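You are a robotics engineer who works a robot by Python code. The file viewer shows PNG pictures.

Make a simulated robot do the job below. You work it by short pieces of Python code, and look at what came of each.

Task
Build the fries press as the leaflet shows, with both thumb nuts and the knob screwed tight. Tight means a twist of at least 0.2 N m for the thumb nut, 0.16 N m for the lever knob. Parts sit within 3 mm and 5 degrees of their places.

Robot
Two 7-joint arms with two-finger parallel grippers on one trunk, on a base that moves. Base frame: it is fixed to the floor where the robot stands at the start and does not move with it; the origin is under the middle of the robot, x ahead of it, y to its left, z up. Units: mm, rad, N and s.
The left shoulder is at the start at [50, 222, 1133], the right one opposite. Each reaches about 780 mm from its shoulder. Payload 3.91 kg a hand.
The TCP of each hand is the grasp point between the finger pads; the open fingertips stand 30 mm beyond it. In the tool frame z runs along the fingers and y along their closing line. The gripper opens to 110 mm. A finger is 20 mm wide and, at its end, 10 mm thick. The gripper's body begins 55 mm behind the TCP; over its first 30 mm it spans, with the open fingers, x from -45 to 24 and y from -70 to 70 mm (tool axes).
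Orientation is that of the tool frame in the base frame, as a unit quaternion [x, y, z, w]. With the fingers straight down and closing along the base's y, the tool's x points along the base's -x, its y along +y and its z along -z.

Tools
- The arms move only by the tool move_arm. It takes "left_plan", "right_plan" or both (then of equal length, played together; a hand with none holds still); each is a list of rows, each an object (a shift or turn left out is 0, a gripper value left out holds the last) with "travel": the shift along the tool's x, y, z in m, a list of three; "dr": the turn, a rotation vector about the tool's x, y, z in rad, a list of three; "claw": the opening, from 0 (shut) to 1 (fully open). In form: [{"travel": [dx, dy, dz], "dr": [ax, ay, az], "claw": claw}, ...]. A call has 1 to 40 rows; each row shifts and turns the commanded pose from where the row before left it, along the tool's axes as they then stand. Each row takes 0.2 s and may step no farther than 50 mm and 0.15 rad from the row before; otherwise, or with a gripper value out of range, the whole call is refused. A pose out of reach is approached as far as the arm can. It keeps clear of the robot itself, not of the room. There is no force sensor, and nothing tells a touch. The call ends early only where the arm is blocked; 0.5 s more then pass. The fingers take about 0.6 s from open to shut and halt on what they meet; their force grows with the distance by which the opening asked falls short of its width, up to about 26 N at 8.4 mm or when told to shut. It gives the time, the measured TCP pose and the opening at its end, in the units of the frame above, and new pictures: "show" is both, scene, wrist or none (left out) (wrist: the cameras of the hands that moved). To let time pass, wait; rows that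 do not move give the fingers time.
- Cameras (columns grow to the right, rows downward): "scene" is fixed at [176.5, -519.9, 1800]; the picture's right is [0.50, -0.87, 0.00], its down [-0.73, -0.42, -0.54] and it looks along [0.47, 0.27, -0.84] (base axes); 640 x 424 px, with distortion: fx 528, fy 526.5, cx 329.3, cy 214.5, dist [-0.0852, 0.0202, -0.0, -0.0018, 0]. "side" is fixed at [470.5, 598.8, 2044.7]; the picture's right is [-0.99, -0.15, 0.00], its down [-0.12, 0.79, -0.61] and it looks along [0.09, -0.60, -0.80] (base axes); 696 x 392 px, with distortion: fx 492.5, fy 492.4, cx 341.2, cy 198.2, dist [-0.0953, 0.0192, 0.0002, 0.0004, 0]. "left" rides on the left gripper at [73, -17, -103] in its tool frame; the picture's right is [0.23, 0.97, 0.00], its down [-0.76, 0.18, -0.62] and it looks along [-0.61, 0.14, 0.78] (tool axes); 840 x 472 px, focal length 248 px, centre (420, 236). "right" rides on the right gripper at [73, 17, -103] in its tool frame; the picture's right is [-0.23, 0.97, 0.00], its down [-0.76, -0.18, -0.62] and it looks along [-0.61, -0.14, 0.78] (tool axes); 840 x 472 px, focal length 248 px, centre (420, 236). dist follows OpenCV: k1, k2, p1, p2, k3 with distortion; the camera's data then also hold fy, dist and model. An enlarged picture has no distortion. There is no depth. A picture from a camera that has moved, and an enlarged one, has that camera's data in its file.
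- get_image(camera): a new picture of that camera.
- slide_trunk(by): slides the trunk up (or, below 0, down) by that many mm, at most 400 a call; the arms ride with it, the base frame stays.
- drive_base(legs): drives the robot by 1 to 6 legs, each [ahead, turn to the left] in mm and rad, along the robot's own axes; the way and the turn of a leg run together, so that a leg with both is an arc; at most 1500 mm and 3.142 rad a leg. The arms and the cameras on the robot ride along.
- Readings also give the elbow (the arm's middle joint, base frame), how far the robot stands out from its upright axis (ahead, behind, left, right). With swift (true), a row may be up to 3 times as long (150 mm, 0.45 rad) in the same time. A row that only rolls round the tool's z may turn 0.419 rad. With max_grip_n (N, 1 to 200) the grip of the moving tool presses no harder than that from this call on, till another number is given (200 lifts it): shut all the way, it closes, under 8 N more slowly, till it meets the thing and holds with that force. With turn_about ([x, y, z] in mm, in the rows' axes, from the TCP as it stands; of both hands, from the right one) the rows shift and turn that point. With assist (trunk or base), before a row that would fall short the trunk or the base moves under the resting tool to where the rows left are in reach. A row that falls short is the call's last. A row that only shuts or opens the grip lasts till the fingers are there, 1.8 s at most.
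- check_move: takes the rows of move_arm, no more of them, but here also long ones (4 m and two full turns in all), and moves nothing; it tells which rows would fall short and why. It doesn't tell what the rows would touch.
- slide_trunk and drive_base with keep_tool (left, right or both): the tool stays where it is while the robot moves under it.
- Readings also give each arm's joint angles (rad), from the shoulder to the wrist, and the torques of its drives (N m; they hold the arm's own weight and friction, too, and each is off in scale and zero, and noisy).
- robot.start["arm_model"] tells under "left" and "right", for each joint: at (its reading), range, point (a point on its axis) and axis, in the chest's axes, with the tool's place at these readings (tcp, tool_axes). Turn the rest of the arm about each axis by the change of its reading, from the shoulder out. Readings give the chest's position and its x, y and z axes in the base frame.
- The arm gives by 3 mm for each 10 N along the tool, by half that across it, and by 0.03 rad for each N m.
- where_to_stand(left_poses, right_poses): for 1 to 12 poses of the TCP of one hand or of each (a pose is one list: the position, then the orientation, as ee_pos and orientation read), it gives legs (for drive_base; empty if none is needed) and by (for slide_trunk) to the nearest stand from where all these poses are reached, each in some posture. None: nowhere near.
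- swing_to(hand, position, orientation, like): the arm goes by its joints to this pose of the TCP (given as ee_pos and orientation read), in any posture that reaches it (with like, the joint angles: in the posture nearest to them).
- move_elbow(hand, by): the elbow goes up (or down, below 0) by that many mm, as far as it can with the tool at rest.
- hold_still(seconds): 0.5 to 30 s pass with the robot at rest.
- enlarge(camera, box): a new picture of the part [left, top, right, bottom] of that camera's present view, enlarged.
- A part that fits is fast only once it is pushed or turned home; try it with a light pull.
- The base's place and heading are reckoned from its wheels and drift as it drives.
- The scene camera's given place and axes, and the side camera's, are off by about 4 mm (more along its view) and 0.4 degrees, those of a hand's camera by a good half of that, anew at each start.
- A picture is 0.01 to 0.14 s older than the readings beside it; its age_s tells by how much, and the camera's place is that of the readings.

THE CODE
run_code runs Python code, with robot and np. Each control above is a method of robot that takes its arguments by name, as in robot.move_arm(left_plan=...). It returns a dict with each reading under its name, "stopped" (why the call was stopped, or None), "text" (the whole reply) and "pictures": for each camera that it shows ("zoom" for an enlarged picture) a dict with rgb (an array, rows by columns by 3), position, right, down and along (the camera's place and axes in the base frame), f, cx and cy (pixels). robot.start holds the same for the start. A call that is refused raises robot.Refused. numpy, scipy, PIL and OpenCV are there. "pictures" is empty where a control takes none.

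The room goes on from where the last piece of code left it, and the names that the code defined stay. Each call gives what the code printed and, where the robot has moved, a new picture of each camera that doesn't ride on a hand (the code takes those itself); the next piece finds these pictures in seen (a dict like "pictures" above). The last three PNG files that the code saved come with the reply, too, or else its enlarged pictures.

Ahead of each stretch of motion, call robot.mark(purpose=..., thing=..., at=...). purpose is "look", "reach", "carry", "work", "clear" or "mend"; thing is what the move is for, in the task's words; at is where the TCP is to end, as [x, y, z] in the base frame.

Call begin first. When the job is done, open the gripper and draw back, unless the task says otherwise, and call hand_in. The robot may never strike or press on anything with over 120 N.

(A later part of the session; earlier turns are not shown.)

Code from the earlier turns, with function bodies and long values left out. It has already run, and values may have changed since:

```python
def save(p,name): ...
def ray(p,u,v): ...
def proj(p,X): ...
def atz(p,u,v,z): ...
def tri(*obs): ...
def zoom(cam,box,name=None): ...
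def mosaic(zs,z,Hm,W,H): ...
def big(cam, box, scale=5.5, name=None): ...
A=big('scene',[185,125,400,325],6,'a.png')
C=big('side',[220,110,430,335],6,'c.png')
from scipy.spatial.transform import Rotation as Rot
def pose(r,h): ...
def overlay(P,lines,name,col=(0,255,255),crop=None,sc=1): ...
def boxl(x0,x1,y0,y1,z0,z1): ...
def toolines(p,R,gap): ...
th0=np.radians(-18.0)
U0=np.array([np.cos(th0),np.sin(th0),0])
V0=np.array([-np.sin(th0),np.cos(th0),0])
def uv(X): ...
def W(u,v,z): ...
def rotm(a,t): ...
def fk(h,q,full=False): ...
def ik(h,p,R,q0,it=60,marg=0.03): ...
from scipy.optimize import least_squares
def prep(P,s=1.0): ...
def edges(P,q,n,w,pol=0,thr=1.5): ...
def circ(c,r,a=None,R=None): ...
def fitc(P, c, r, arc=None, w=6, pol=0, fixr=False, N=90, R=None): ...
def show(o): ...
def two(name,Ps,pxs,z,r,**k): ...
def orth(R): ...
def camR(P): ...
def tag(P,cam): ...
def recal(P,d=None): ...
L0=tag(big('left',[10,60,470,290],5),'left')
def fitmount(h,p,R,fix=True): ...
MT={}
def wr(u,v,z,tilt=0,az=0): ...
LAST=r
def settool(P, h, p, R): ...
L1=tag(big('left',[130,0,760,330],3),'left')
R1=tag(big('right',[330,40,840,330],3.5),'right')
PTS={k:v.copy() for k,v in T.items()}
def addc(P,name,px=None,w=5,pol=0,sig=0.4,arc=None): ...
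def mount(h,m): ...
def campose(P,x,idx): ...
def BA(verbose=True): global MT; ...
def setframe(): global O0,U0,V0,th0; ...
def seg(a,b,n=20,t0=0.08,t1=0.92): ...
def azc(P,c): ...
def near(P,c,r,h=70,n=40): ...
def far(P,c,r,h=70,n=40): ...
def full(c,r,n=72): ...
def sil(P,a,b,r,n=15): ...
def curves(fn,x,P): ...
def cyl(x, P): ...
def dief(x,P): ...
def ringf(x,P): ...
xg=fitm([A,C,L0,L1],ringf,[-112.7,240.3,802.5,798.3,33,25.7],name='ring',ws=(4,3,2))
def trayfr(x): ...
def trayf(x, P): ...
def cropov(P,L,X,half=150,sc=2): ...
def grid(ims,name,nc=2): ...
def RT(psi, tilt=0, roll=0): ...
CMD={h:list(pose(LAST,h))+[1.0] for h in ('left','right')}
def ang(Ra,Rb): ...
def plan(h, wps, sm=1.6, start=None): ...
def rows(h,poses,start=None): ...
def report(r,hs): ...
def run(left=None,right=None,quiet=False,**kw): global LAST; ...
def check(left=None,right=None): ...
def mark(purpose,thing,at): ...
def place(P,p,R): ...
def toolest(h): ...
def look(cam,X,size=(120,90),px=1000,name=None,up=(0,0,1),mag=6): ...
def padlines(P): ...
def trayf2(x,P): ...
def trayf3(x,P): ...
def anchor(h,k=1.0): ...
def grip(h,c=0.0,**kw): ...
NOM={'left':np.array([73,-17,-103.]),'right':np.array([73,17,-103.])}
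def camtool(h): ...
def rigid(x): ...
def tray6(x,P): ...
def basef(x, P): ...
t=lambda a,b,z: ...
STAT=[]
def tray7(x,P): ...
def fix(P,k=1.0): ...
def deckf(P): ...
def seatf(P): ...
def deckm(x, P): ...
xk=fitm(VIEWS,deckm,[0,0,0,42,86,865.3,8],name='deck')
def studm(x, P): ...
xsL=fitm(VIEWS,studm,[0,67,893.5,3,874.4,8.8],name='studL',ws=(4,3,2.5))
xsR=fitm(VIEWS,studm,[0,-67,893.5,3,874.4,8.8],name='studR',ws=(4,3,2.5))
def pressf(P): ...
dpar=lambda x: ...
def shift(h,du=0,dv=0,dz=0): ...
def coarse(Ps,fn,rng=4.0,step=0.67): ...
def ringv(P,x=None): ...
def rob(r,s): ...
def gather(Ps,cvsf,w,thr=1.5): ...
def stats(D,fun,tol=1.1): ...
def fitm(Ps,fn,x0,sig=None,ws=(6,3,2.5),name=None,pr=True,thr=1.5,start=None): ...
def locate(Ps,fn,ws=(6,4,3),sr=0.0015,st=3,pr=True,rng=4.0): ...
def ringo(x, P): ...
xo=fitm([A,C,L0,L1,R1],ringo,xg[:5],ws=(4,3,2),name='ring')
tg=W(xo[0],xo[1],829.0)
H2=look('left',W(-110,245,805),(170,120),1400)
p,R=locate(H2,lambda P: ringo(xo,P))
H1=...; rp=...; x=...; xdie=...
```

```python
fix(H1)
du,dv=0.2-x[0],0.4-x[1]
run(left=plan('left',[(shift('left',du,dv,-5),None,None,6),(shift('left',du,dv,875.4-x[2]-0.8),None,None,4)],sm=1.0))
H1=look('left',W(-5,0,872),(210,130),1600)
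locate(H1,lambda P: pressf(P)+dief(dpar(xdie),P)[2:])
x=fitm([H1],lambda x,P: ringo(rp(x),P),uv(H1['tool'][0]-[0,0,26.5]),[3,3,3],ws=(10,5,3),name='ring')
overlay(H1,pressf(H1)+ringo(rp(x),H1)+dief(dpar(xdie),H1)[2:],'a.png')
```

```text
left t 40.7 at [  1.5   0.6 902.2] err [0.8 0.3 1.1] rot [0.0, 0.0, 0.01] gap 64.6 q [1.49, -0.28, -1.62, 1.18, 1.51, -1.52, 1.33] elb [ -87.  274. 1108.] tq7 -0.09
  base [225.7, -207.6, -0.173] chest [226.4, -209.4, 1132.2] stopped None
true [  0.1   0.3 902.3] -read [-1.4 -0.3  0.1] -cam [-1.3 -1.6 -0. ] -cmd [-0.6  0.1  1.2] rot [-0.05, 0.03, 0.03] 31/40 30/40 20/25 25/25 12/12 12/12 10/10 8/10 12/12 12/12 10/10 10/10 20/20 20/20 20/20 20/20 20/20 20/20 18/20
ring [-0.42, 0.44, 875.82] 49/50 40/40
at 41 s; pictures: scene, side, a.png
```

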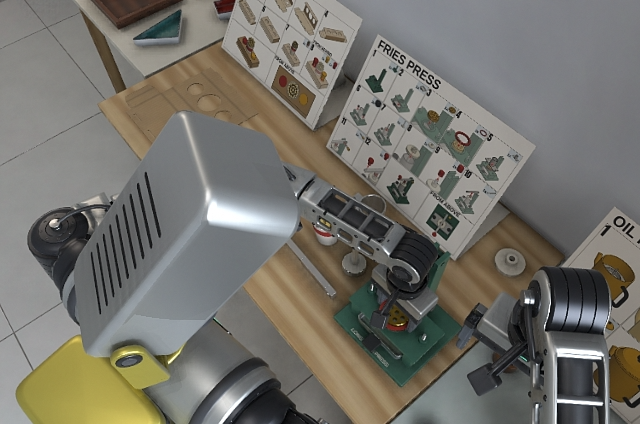

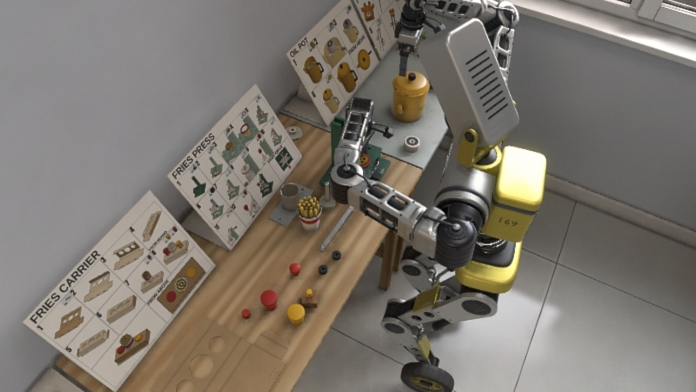

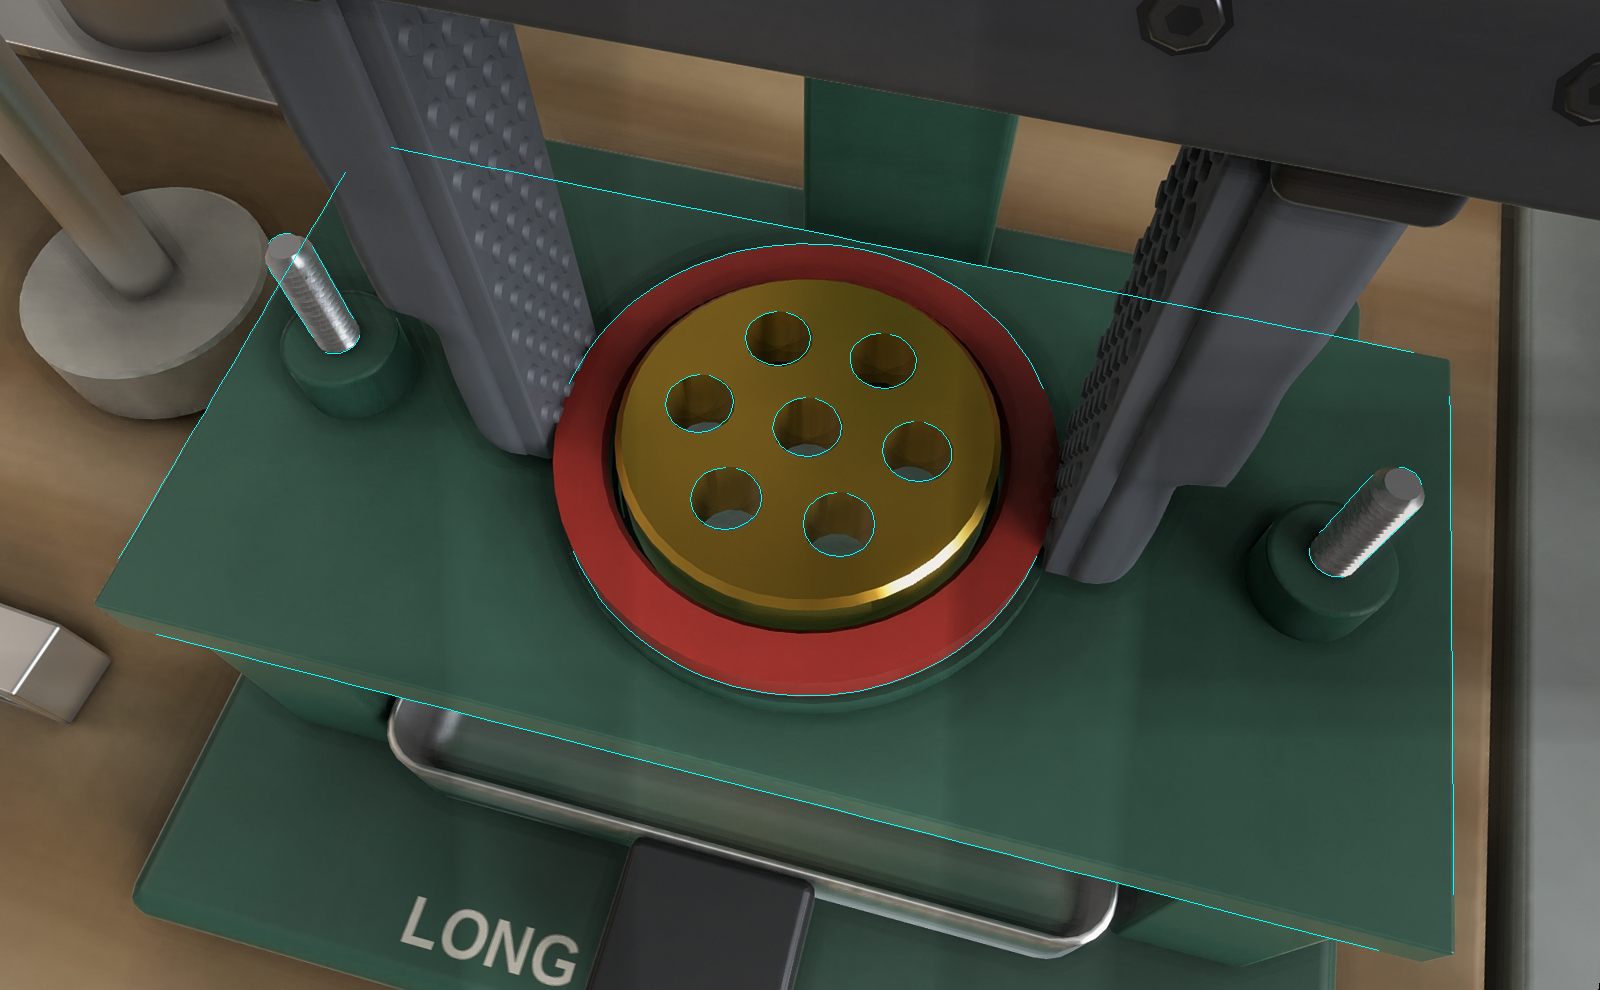

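```python
fix(H1,0.5)
mark('clear','ring',CMD['left'][0]+[0,0,45]); grip('left',0.68)
d=PTS['bh1']-PTS['bh2']; psb=np.degrees(np.arctan2(-d@U0,d@V0)); cb=uv((PTS['bh1']+PTS['bh2'])/2); print(psb,cb)
tg=W(cb[0],cb[1],876)
pl_=plan('left',[(W(0,0,950),None,None,24),(W(0,115,955),None,None,42),(tg+[0,0,72],RT(psb),None,42),(tg+[0,0,36],None,None,20)],sm=1.8)
print([ (uv(a).round().tolist()) for a,b,c in pl_])
if check(left=pl_):
    mark('reach','barrel',tg); run(left=pl_)
    H1=look('left',W(139,205,830),(220,150),1600)
    def barf(x,P): # u,v,z of plate top, yaw, lean about v, lean about u
        t=rigid(x); R=np.array([t(1,0,0)-t(0,0,0),t(0,1,0)-t(0,0,0),t(0,0,1)-t(0,0,0)]).T; a=np.linspace(0,2*np.pi,60,endpoint=False)
        return [circ(t(0,s*67,0),4.15,a[::2],R) for s in (1,-1)]+[circ(t(0,0,BH),26,a,R)]
    BH=69.0
    xb_=[cb[0],cb[1],801.9,psb,0,0]
    locate(H1,lambda P: barf(xb_,P))
    overlay(H1,barf(xb_,H1)+padlines(H1),'a.png')
    S2=look('scene',W(0,0,875),(130,110),800)
    x=fitm([S2],lambda x,P: ringo(rp(x),P),[0,0,875.6],[3,3,.1],ws=(5,3),name='ring')
    overlay(S2,ringo(rp(x),S2)+dief(dpar(xdie),S2)[2:],'b.png')
```

```text
left t 41.3 at [  0.4   0.  901.3] err [-0.1 -0.3 -0.4] rot [0.0, 0.0, 0.01] gap 74.9 q [1.49, -0.28, -1.62, 1.17, 1.51, -1.52, 1.33] elb [ -87.  278. 1109.] tq7 -0.05
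  base [225.7, -207.6, -0.173] chest [226.5, -209.5, 1132.1] stopped None
-2.360481995950509 [139.  204.7 801.9]
[[0.0, 0.0, 908.0], [0.0, 0.0, 926.0], [0.0, 8.0, 944.0], [-0.0, 37.0, 952.0], [0.0, 77.0, 953.0], [8.0, 111.0, 954.0], [34.0, 137.0, 953.0], [67.0, 158.0, 952.0], [100.0, 180.0, 950.0], [128.0, 197.0, 946.0], [139.0, 205.0, 933.0], [139.0, 205.0, 917.0], [139.0, 205.0, 912.0]]
13 rows: every row is in reach
left t 44.3 at [139.4 205.9 910.1] err [ 0.4  1.2 -1.9] rot [0.13, 0.09, -0.07] gap 74.9 q [1.49, 0.09, -1.56, 0.96, 1.5, -1.53, 0.7] elb [ -86.  384. 1113.] tq7 -0.03
  base [225.7, -207.6, -0.173] chest [224.8, -210.0, 1137.3] stopped None
true [139.2 204.3 910.1] -read [-0.2 -1.6 -0. ] -cam [-1.5 -1.4  0. ] -cmd [ 0.2 -0.4 -1.9] rot [0.01, -0.01, 0.04] 25/30 23/30 60/60
ring [-0.36, 0.46, 875.61] 50/50 38/40
at 44 s; pictures: scene, side, a.png, b.png
```

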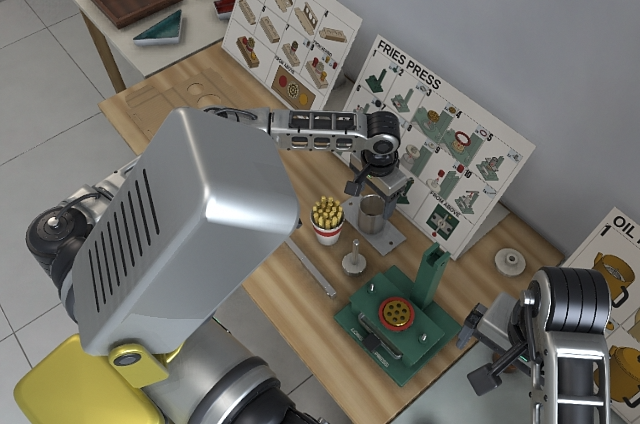

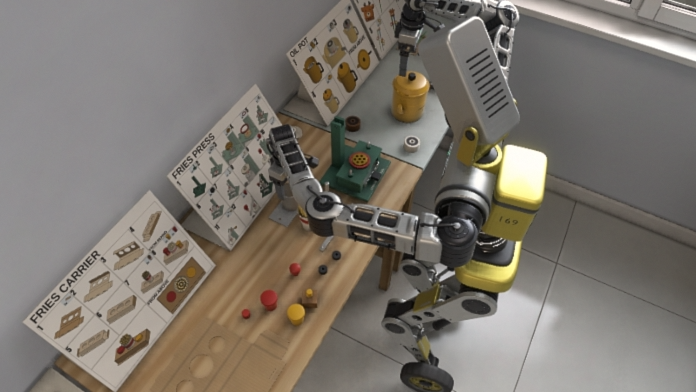

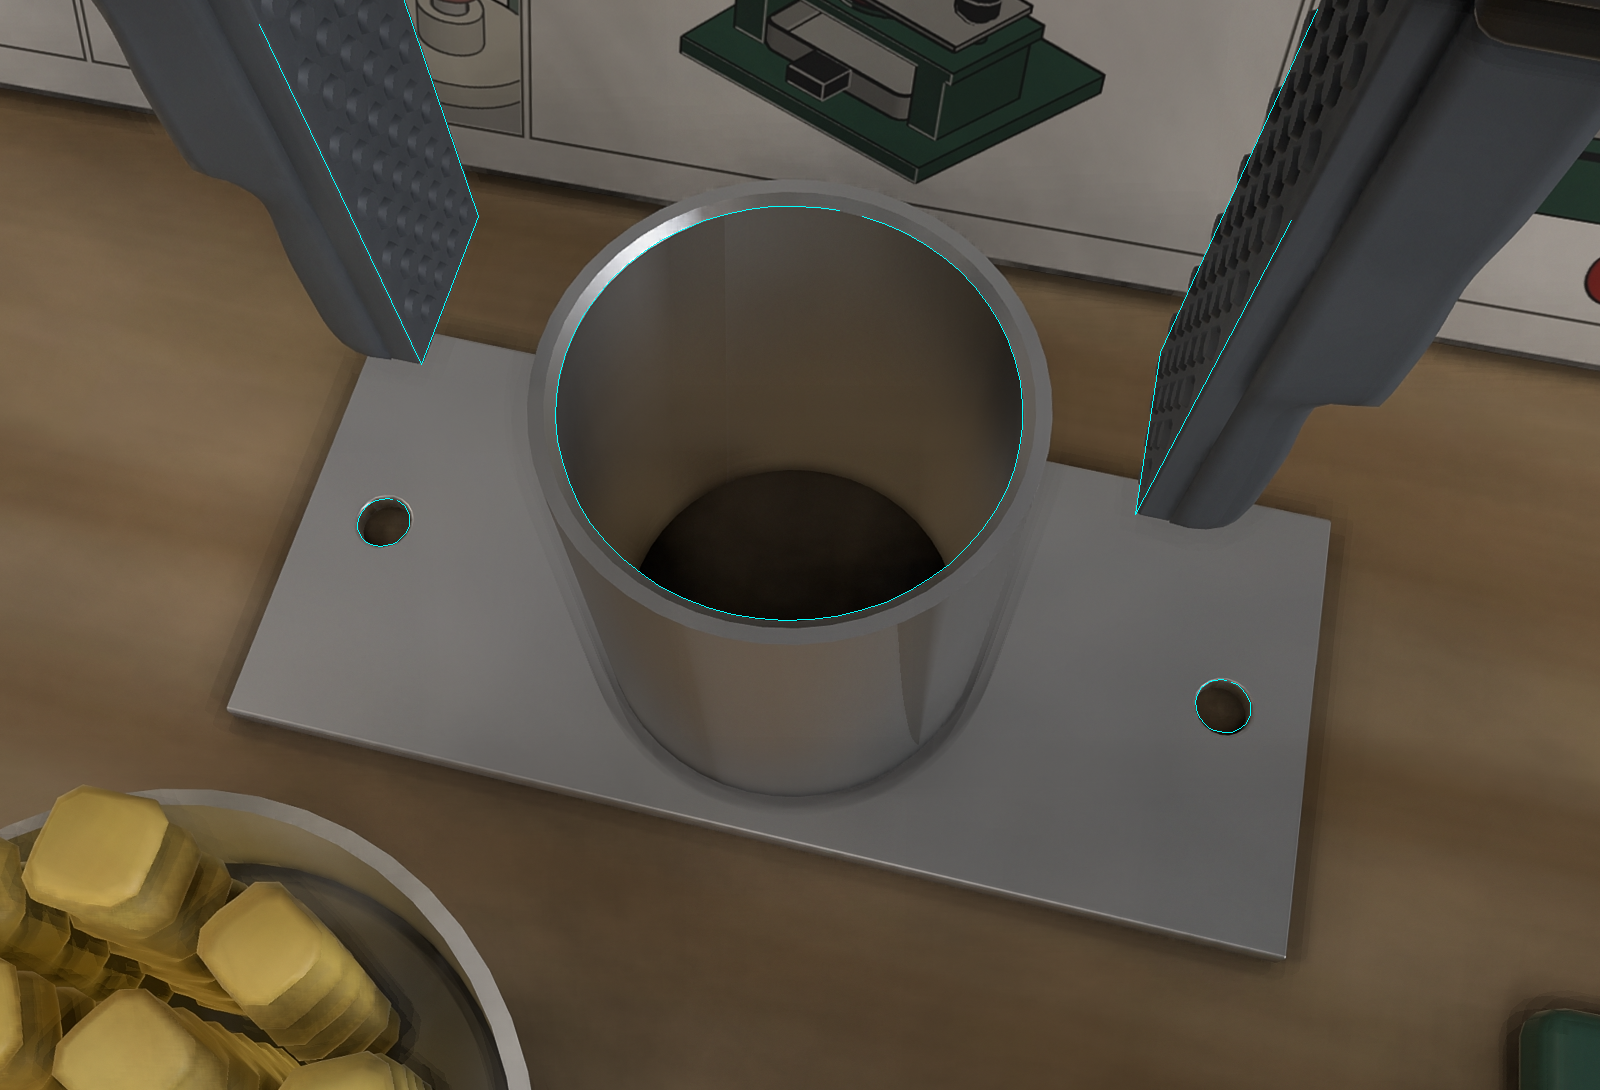

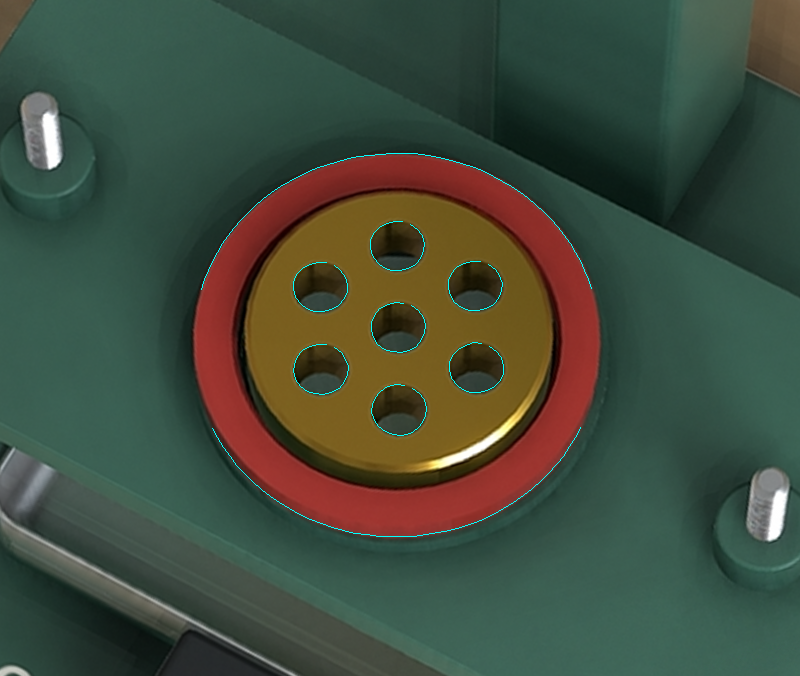

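```python
def platef(x,P,dim):
    t=rigid(x); a,b,th=dim; o=t(0,0,0); c=P['position']-o; cu=c@(t(1,0,0)-o); cv=c@(t(0,1,0)-o); zz=lambda seen: -th if seen else 0
    return [seg(t(-a,-b,zz(cu<-a)),t(-a,b,zz(cu<-a)),40,.03,.97),seg(t(-a,b,zz(cv>b)),t(a,b,zz(cv>b)),20),seg(t(-a,-b,zz(cv<-b)),t(a,-b,zz(cv<-b)),20)]
pd=fitm([A,C,L1,R1,H1],lambda d,P: platef(xb_,P,d),[35,80,3.5],ws=(10,5,3),name='plate')
HB=H1; fix(H1,0.6)
run(left=plan('left',[(tg,None,0.64,14)],sm=1.0),quiet=True); grip('left')
H2=look('left',W(139,205,830),(220,150),1600)
p,R=locate(H2,lambda P: barf(xb_,P)+platef(xb_,P,pd))
overlay(H2,barf(xb_,H2)+platef(xb_,H2,pd)+padlines(H2),'a.png')
```

```text
plate [34.78, 79.99, 0.24] 32/40 18/20 14/20 29/40 20/20 20/20 34/40 16/20 20/20 40/40 14/20 17/20 38/40 19/20 20/20
left t 46.6 at [138.9 205.7 874.9] err [-0.1  1.  -1.1] rot [0.13, 0.09, -0.07] gap 57.5 q [1.43, 0.08, -1.57, 0.95, 1.46, -1.48, 0.7] elb [ -86.  381. 1094.] tq7 -0.11
  base [225.7, -207.6, -0.173] chest [224.8, -210.1, 1137.3] stopped None
true [138.  204.5 875.6] -read [-0.9 -1.2  0.7] -cam [-1.  -1.1  0.3] -cmd [-1.  -0.2 -0.4] rot [0.02, -0.01, 0.1] 30/30 23/30 57/60 40/40 20/20 20/20
at 47 s; pictures: scene, side, a.png
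```

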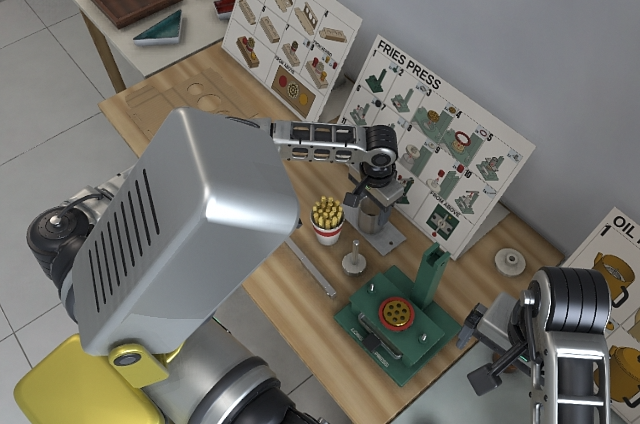

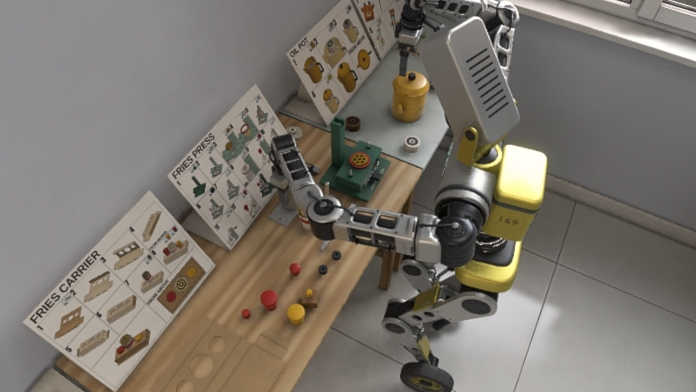

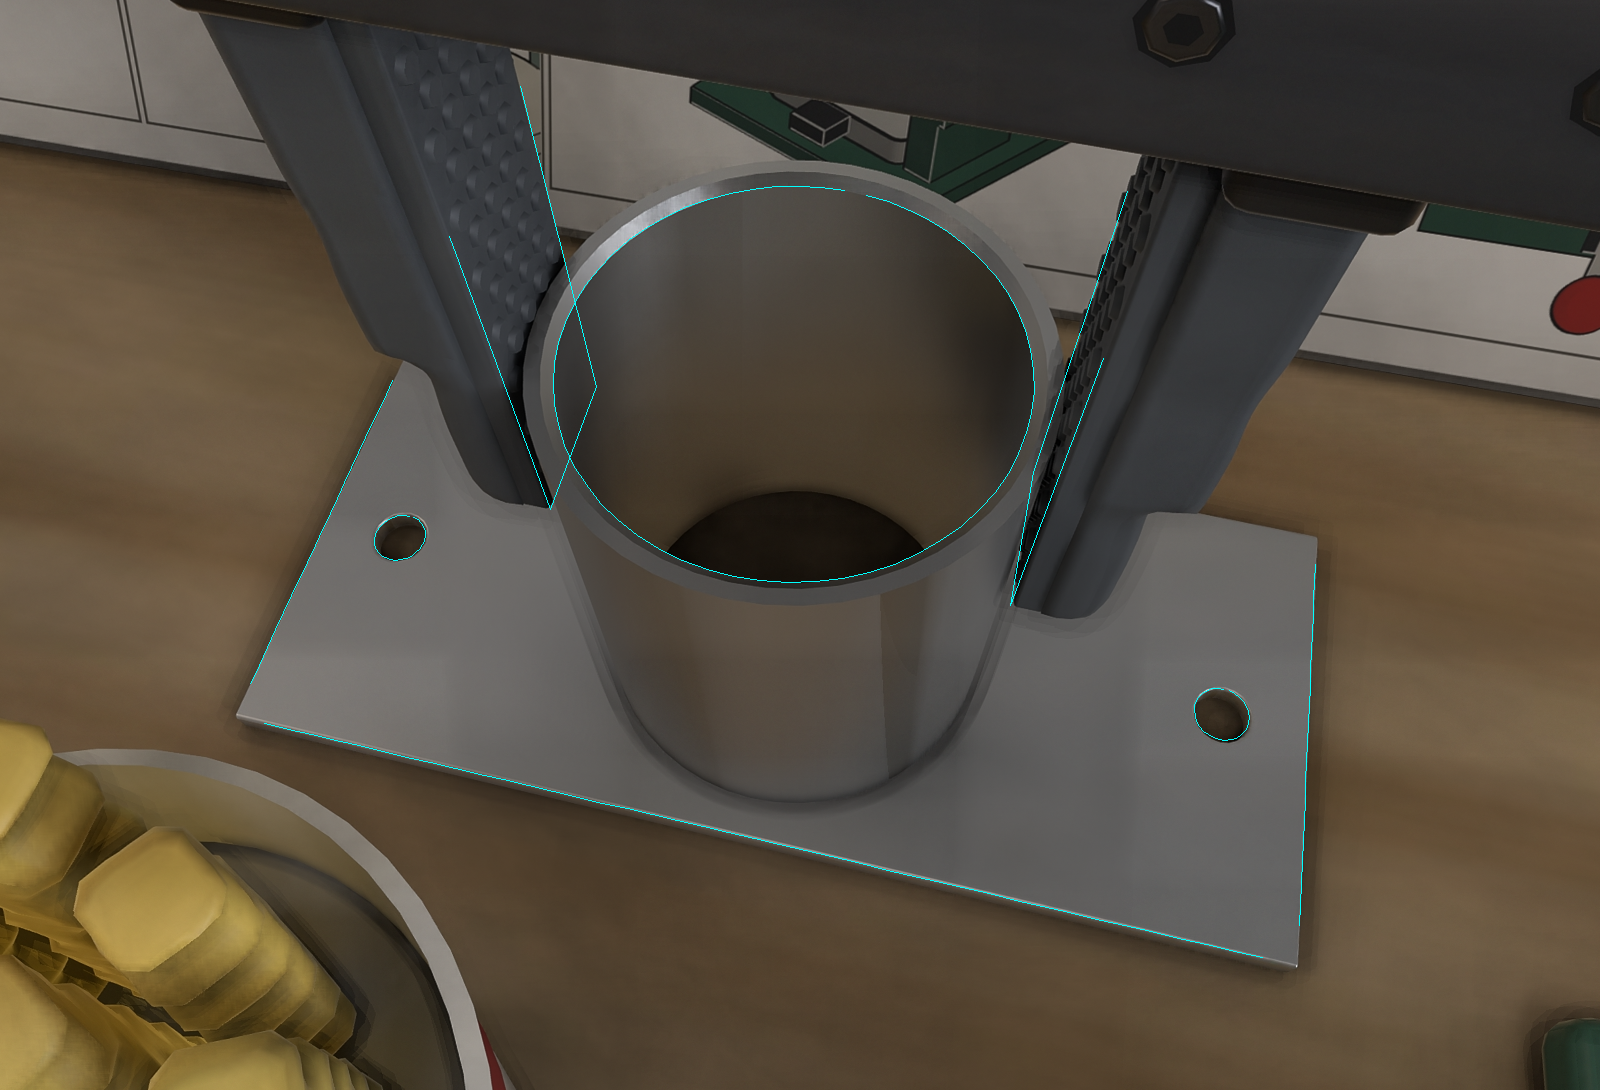

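```python
fix(H2,0.5)
p0=CMD['left'][0]
pl_=plan('left',[(p0+[0,0,35],None,None,20),(p0+[0,0,125],None,None,36),(W(-3,150,1008),RT(0),None,38),(W(-2,0,1004),None,None,36),(W(-1,0,978.5),None,None,14)],sm=1.8)
print([ (uv(a).round().tolist()) for a,b,c in pl_])
if check(left=pl_):
    mark('carry','barrel',W(-1,0,953)); run(left=pl_)
    H1=look('left',W(-12,0,890),(230,170),1600)
    S2=look('scene',W(0,-10,890),(240,200),1300)
    x0=[*uv(H1['tool'][0]+U0-[0,0,73.7]),0,0,0]
    grid([cropov(P,barf(x0,P)+platef(x0,P,pd)+pressf(P),W(-12,0,890),500,1) for P in (S2,)],'b.png',1)
    overlay(H1,barf(x0,H1)+platef(x0,H1,pd)+pressf(H1),'a.png')
```

```text
[[139.0, 205.0, 881.0], [139.0, 205.0, 897.0], [139.0, 205.0, 921.0], [139.0, 205.0, 952.0], [136.0, 204.0, 984.0], [119.0, 197.0, 1000.0], [87.0, 185.0, 1003.0], [54.0, 172.0, 1005.0], [21.0, 159.0, 1007.0], [1.0, 138.0, 1007.0], [-3.0, 106.0, 1007.0], [-2.0, 73.0, 1006.0], [-2.0, 39.0, 1005.0], [-2.0, 11.0, 1002.0], [-2.0, 0.0, 993.0], [-1.0, 0.0, 982.0], [-1.0, 0.0, 978.0]]
17 rows: every row is in reach
left t 50.5 at [ -0.6  -0.1 978. ] err [ 0.4 -0.1 -0.5] rot [-0.21, 0.15, 0.01] gap 57.5 q [1.62, -0.28, -1.51, 1.18, 1.6, -1.63, 1.33] elb [ -87.  276. 1144.] tq7 -0.14
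  base [225.7, -207.6, -0.173] chest [224.8, -209.4, 1133.6] stopped None
at 50 s; pictures: scene, side, b.png, a.png
```

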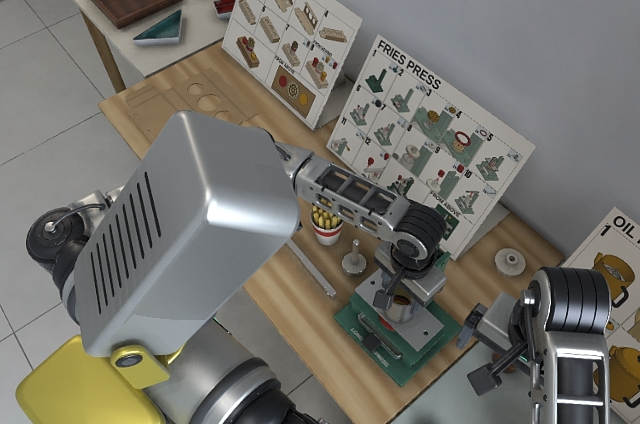

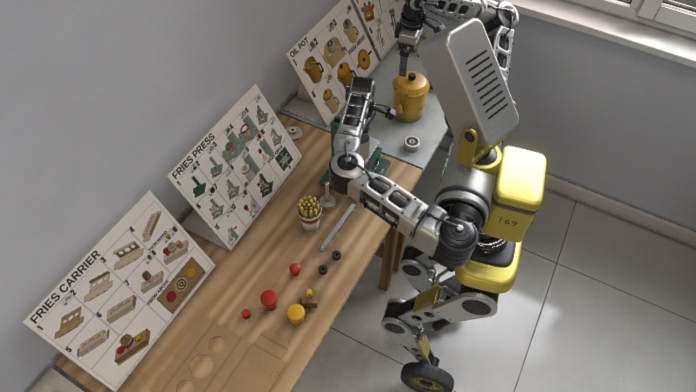

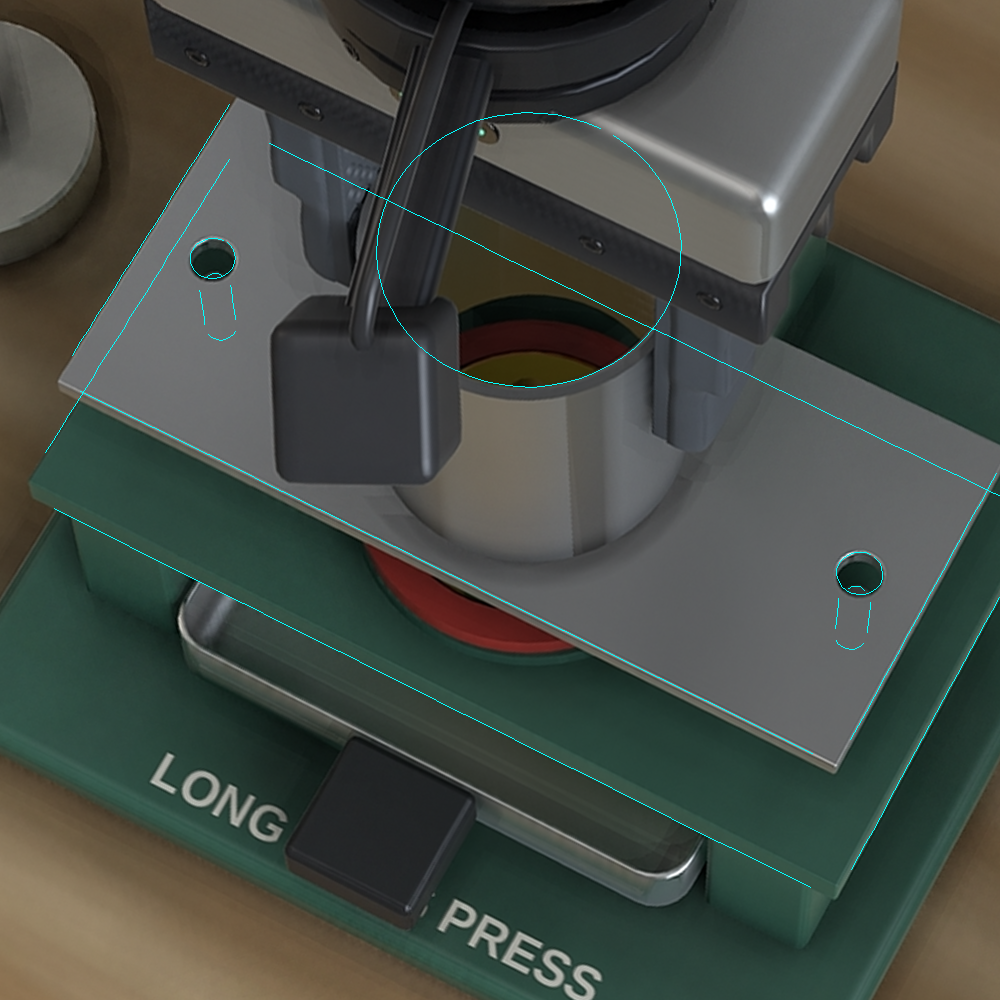

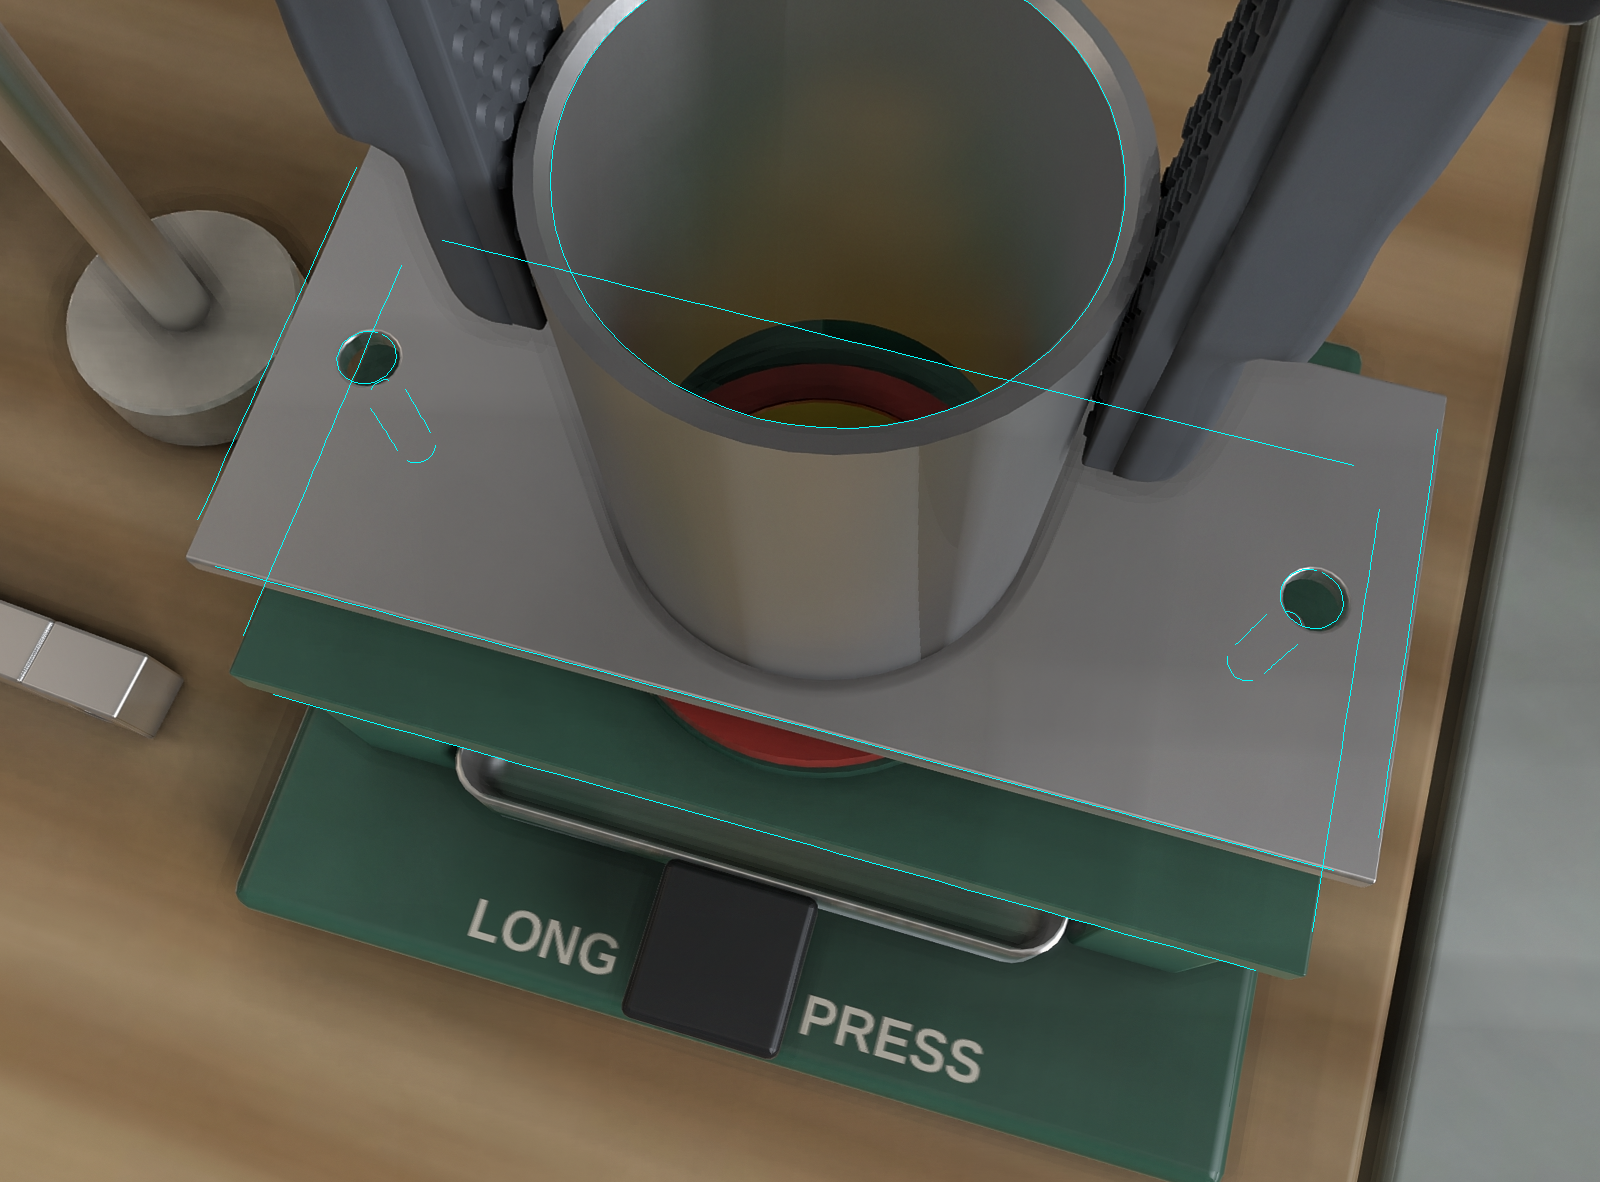

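```python
def deckfront(P):
    L=deckm(xk,P); return [L[0],seg(W(-42,86,866.1),W(-28,86,866.1),12),seg(W(-42,-86,866.1),W(-28,-86,866.1),12),near(P,W(-0.36,0.46,870.63),32.93,28,16)]
locate(H1,deckfront,rng=2.5)
bf=lambda x,P: barf(x,P)+platef(x,P,pd)
x0=[*uv(H1['tool'][0]+U0-[0,0,73.7]),0,0,0]
xa=fitm([H1],bf,x0,[3,3,3,2,2,2],name='hand'); xb2=fitm([H1,S2],bf,xa,[3,3,3,2,2,2],name='both'); xc=fitm([S2],bf,xa,[3,3,.1,2,.1,.1],name='scene')
overlay(H1,bf(xa,H1)+deckfront(H1),'a.png')
```

```text
true [ -0.6  -0.1 978. ] -read [0. 0. 0.] -cam [-1.7 -1.4  1.1] -cmd [ 0.4 -0.1 -0.5] rot [0.0, 0.0, 0.0] 39/40 12/12 12/12 14/16
hand [0.55, -0.35, 904.34, -0.14, -0.11, -0.39] 20/30 19/30 44/60 40/40 20/20 20/20
both [0.5, -0.34, 904.34, -0.15, -0.07, -0.39] 20/30 18/30 44/60 40/40 20/20 20/20 13/30 19/30 25/60 3/40 5/20 10/20
scene [0.18, -0.08, 904.35, -0.13, -0.05, -0.4] 26/30 21/30 23/60 40/40 20/20 0/20
at 50 s; pictures: a.png
```

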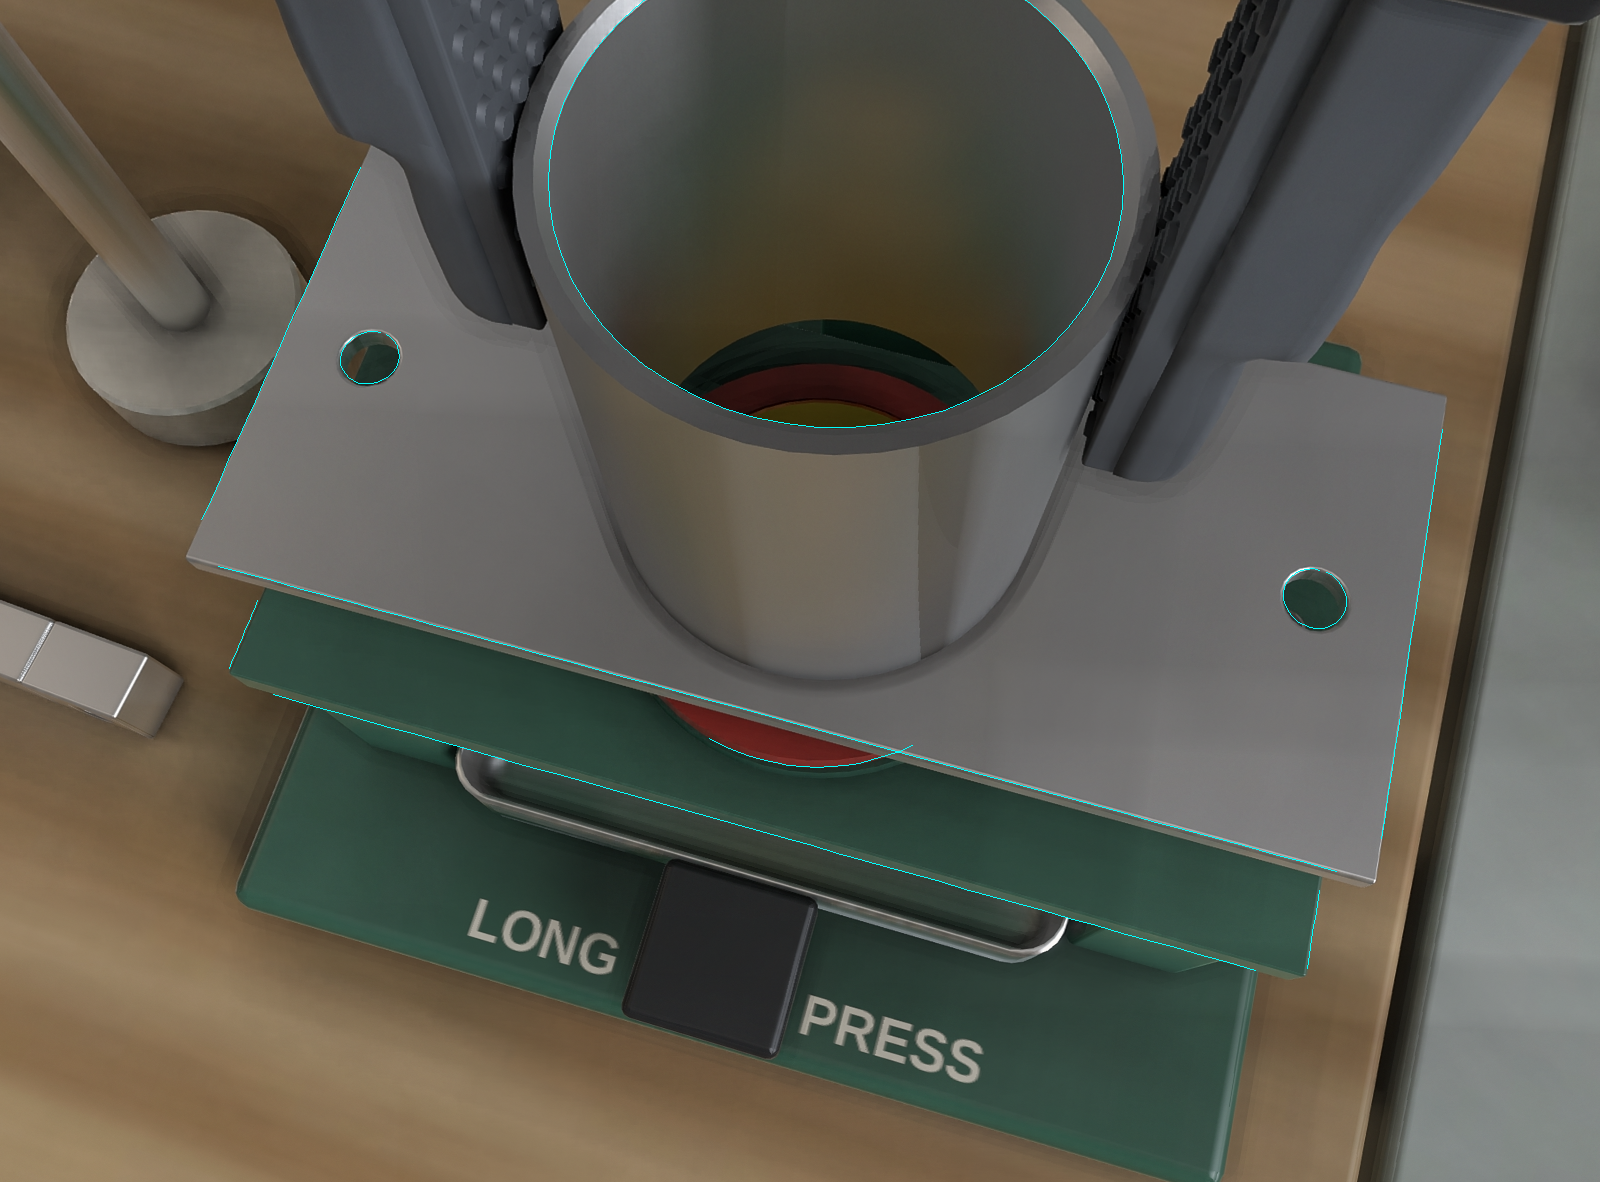

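```python
_ls=least_squares
def least_squares(f,x0,x_scale=1.0,**k):
    x0=np.array(x0,float); xs=np.ones(len(x0))*x_scale; one=np.ones(len(x0))
    s=_ls(lambda y: f(x0+(y-one)*xs),one,**k); s.x=x0+(s.x-one)*xs; return s
locate(H1,deckfront,rng=2.5)
xa=fitm([H1],bf,xa,[3,3,3,2,2,2],name='hand'); fix(H1)
du,dv=-(xa[0]+xc[0])/2-0.05,-(xa[1]+xc[1])/2
run(left=plan('left',[(shift('left',du,dv,-4),None,None,4),(shift('left',du,dv,-12),None,None,4),(shift('left',du,dv,879.4-xa[2]-0.9),None,None,5)],sm=1.0))
H1=look('left',W(-12,0,880),(230,170),1600)
def deckfront2(P):
    L=deckm(xk,P); return [L[0],seg(W(-42,86,866.1),W(-15,86,866.1),12),seg(W(-42,-86,866.1),W(-15,-86,866.1),12)]+[c for s in (xsL,xsR) for c in sil(P,W(s[0],s[1],884),W(s[0],s[1],892.5),s[3],10)+[far(P,W(*s[:3]),s[3]-0.9,45,10)]]
locate(H1,deckfront2)
xa=fitm([H1],bf,[*uv(H1['tool'][0]+U0-[0,0,73.7]),0,0,0],[3,3,3,2,2,2],name='hand')
overlay(H1,bf(xa,H1)+deckfront2(H1),'a.png')
```

```text
true [ -0.7   0.  978.2] -read [-0.1  0.1  0.2] -cam [-1.8 -1.3  1.3] -cmd [ 0.3  0.  -0.3] rot [-0.01, 0.0, 0.03] 40/40 12/12 12/12 14/16
hand [0.45, -0.26, 904.53, -0.11, -0.11, -0.4] 20/30 19/30 44/60 40/40 20/20 20/20
left t 52.1 at [  0.    1.4 953.4] err [1.1 1.2 1.2] rot [-0.21, 0.15, 0.01] gap 57.5 q [1.58, -0.27, -1.54, 1.19, 1.57, -1.6, 1.34] elb [ -87.  273. 1135.] tq7 -0.09
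  base [225.7, -207.6, -0.173] chest [224.8, -209.5, 1133.6] stopped None
true [ -1.2   0.3 953.4] -read [-1.2 -1.1  0. ] -cam [-0.7 -0.5 -0.5] -cmd [-0.1  0.1  1.3] rot [-0.01, 0.01, 0.04] 34/40 5/12 12/12 6/10 10/10 10/10 10/10 7/10 10/10
hand [-0.06, 0.02, 879.71, -0.11, -0.09, -0.4] 16/30 17/30 60/60 40/40 20/20 20/20
at 52 s; pictures: scene, side, a.png
```

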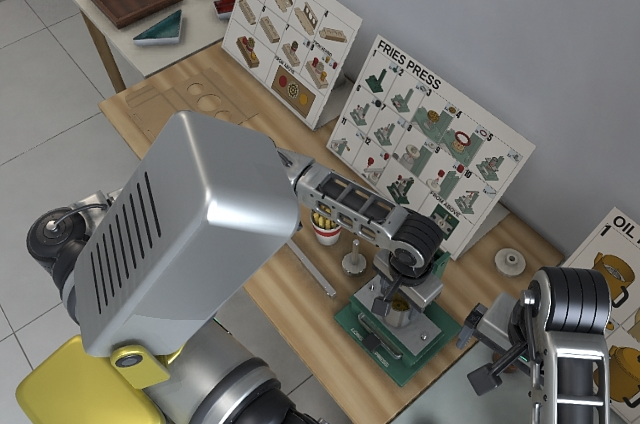

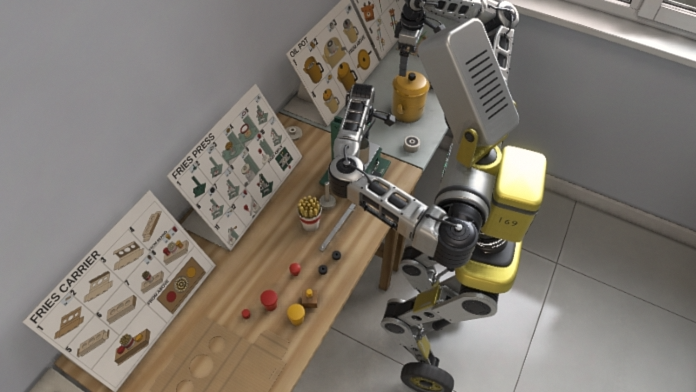

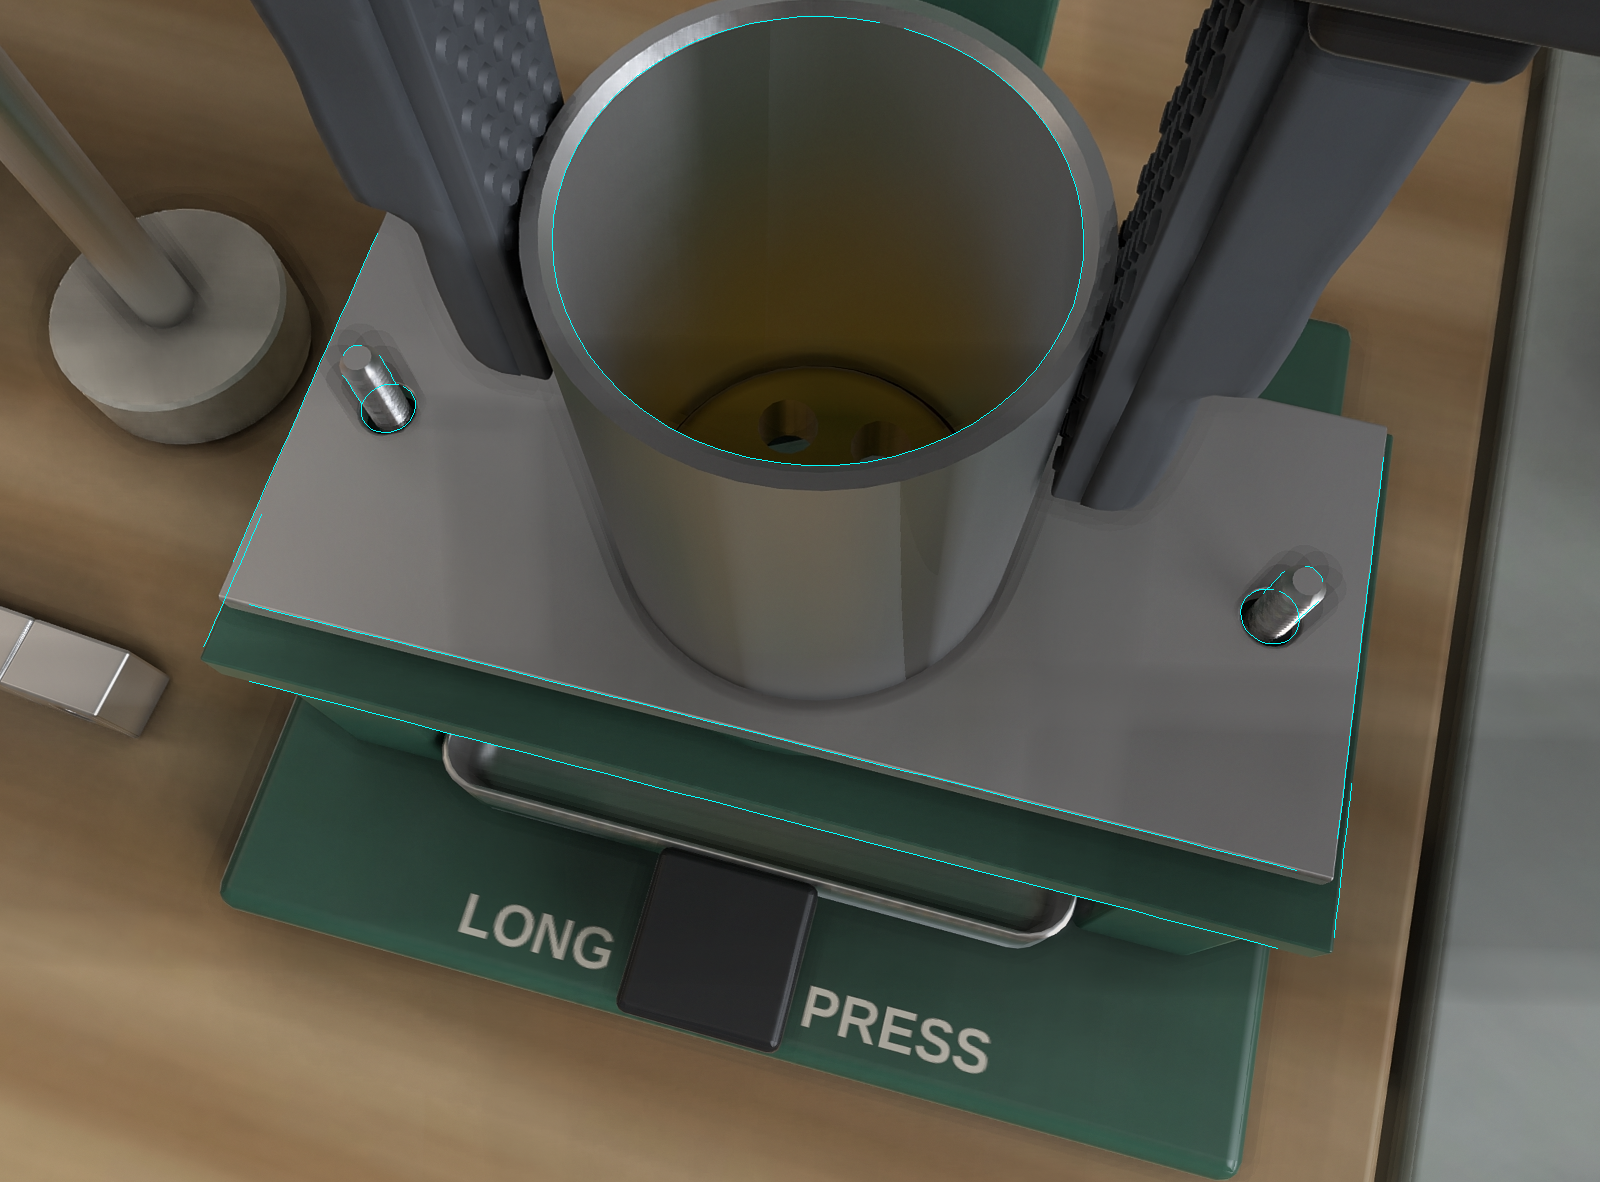

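```python
xbar=xa.copy()
def poly(c,R_,a0,n=12): 
    a=th0+np.radians(a0+360/n*np.arange(n+1)); return circ(c,R_,a)
def nutf(x,P): # u,v,ztop,corner radius,angle of a corner,height of the grip part
    c=W(*x[:3]); V=poly(c,x[3],x[4]); L=[full(c,3.35,24)]
    for a,b in zip(V[:-1],V[1:]):
        m=(a+b)/2; seen=(P['position']-m)@(m-c)>0; d=np.array([0,0,-x[5] if seen else 0]); L.append(seg(a+d,b+d,5,.15,.85))
    return L
XN={}
for n in ('nut2','nut1'):
    c=uv(PTS[n]); best=None
    for a0 in (0,10,20):
        x=fitm([A,C,L1,L0],nutf,[*c,13,a0,13],[.3,.3,.3,1,20,2],ws=(3,2.5,2),pr=False); print(n,np.round(x,2))
    XN[n]=x
grid([cropov(P,curves(nutf,XN[n],P),PTS[n],60,4) for n in XN for P in (A,C,L1,L0)],'a.png',4)
```

```text
nut2 [-75.  313.1 815.3  13.5  -6.   11.7]
nut2 [-75.  313.1 815.3  13.6   9.9  11.6]
nut2 [-75.  313.1 815.3  13.5  23.9  11.7]
nut1 [-61.7 372.3 815.3  13.5  10.5  11.6]
nut1 [-61.6 372.3 815.3  13.5  10.5  11.6]
nut1 [-61.7 372.3 815.3  13.5  10.6  11.6]
at 52 s; pictures: a.png
```

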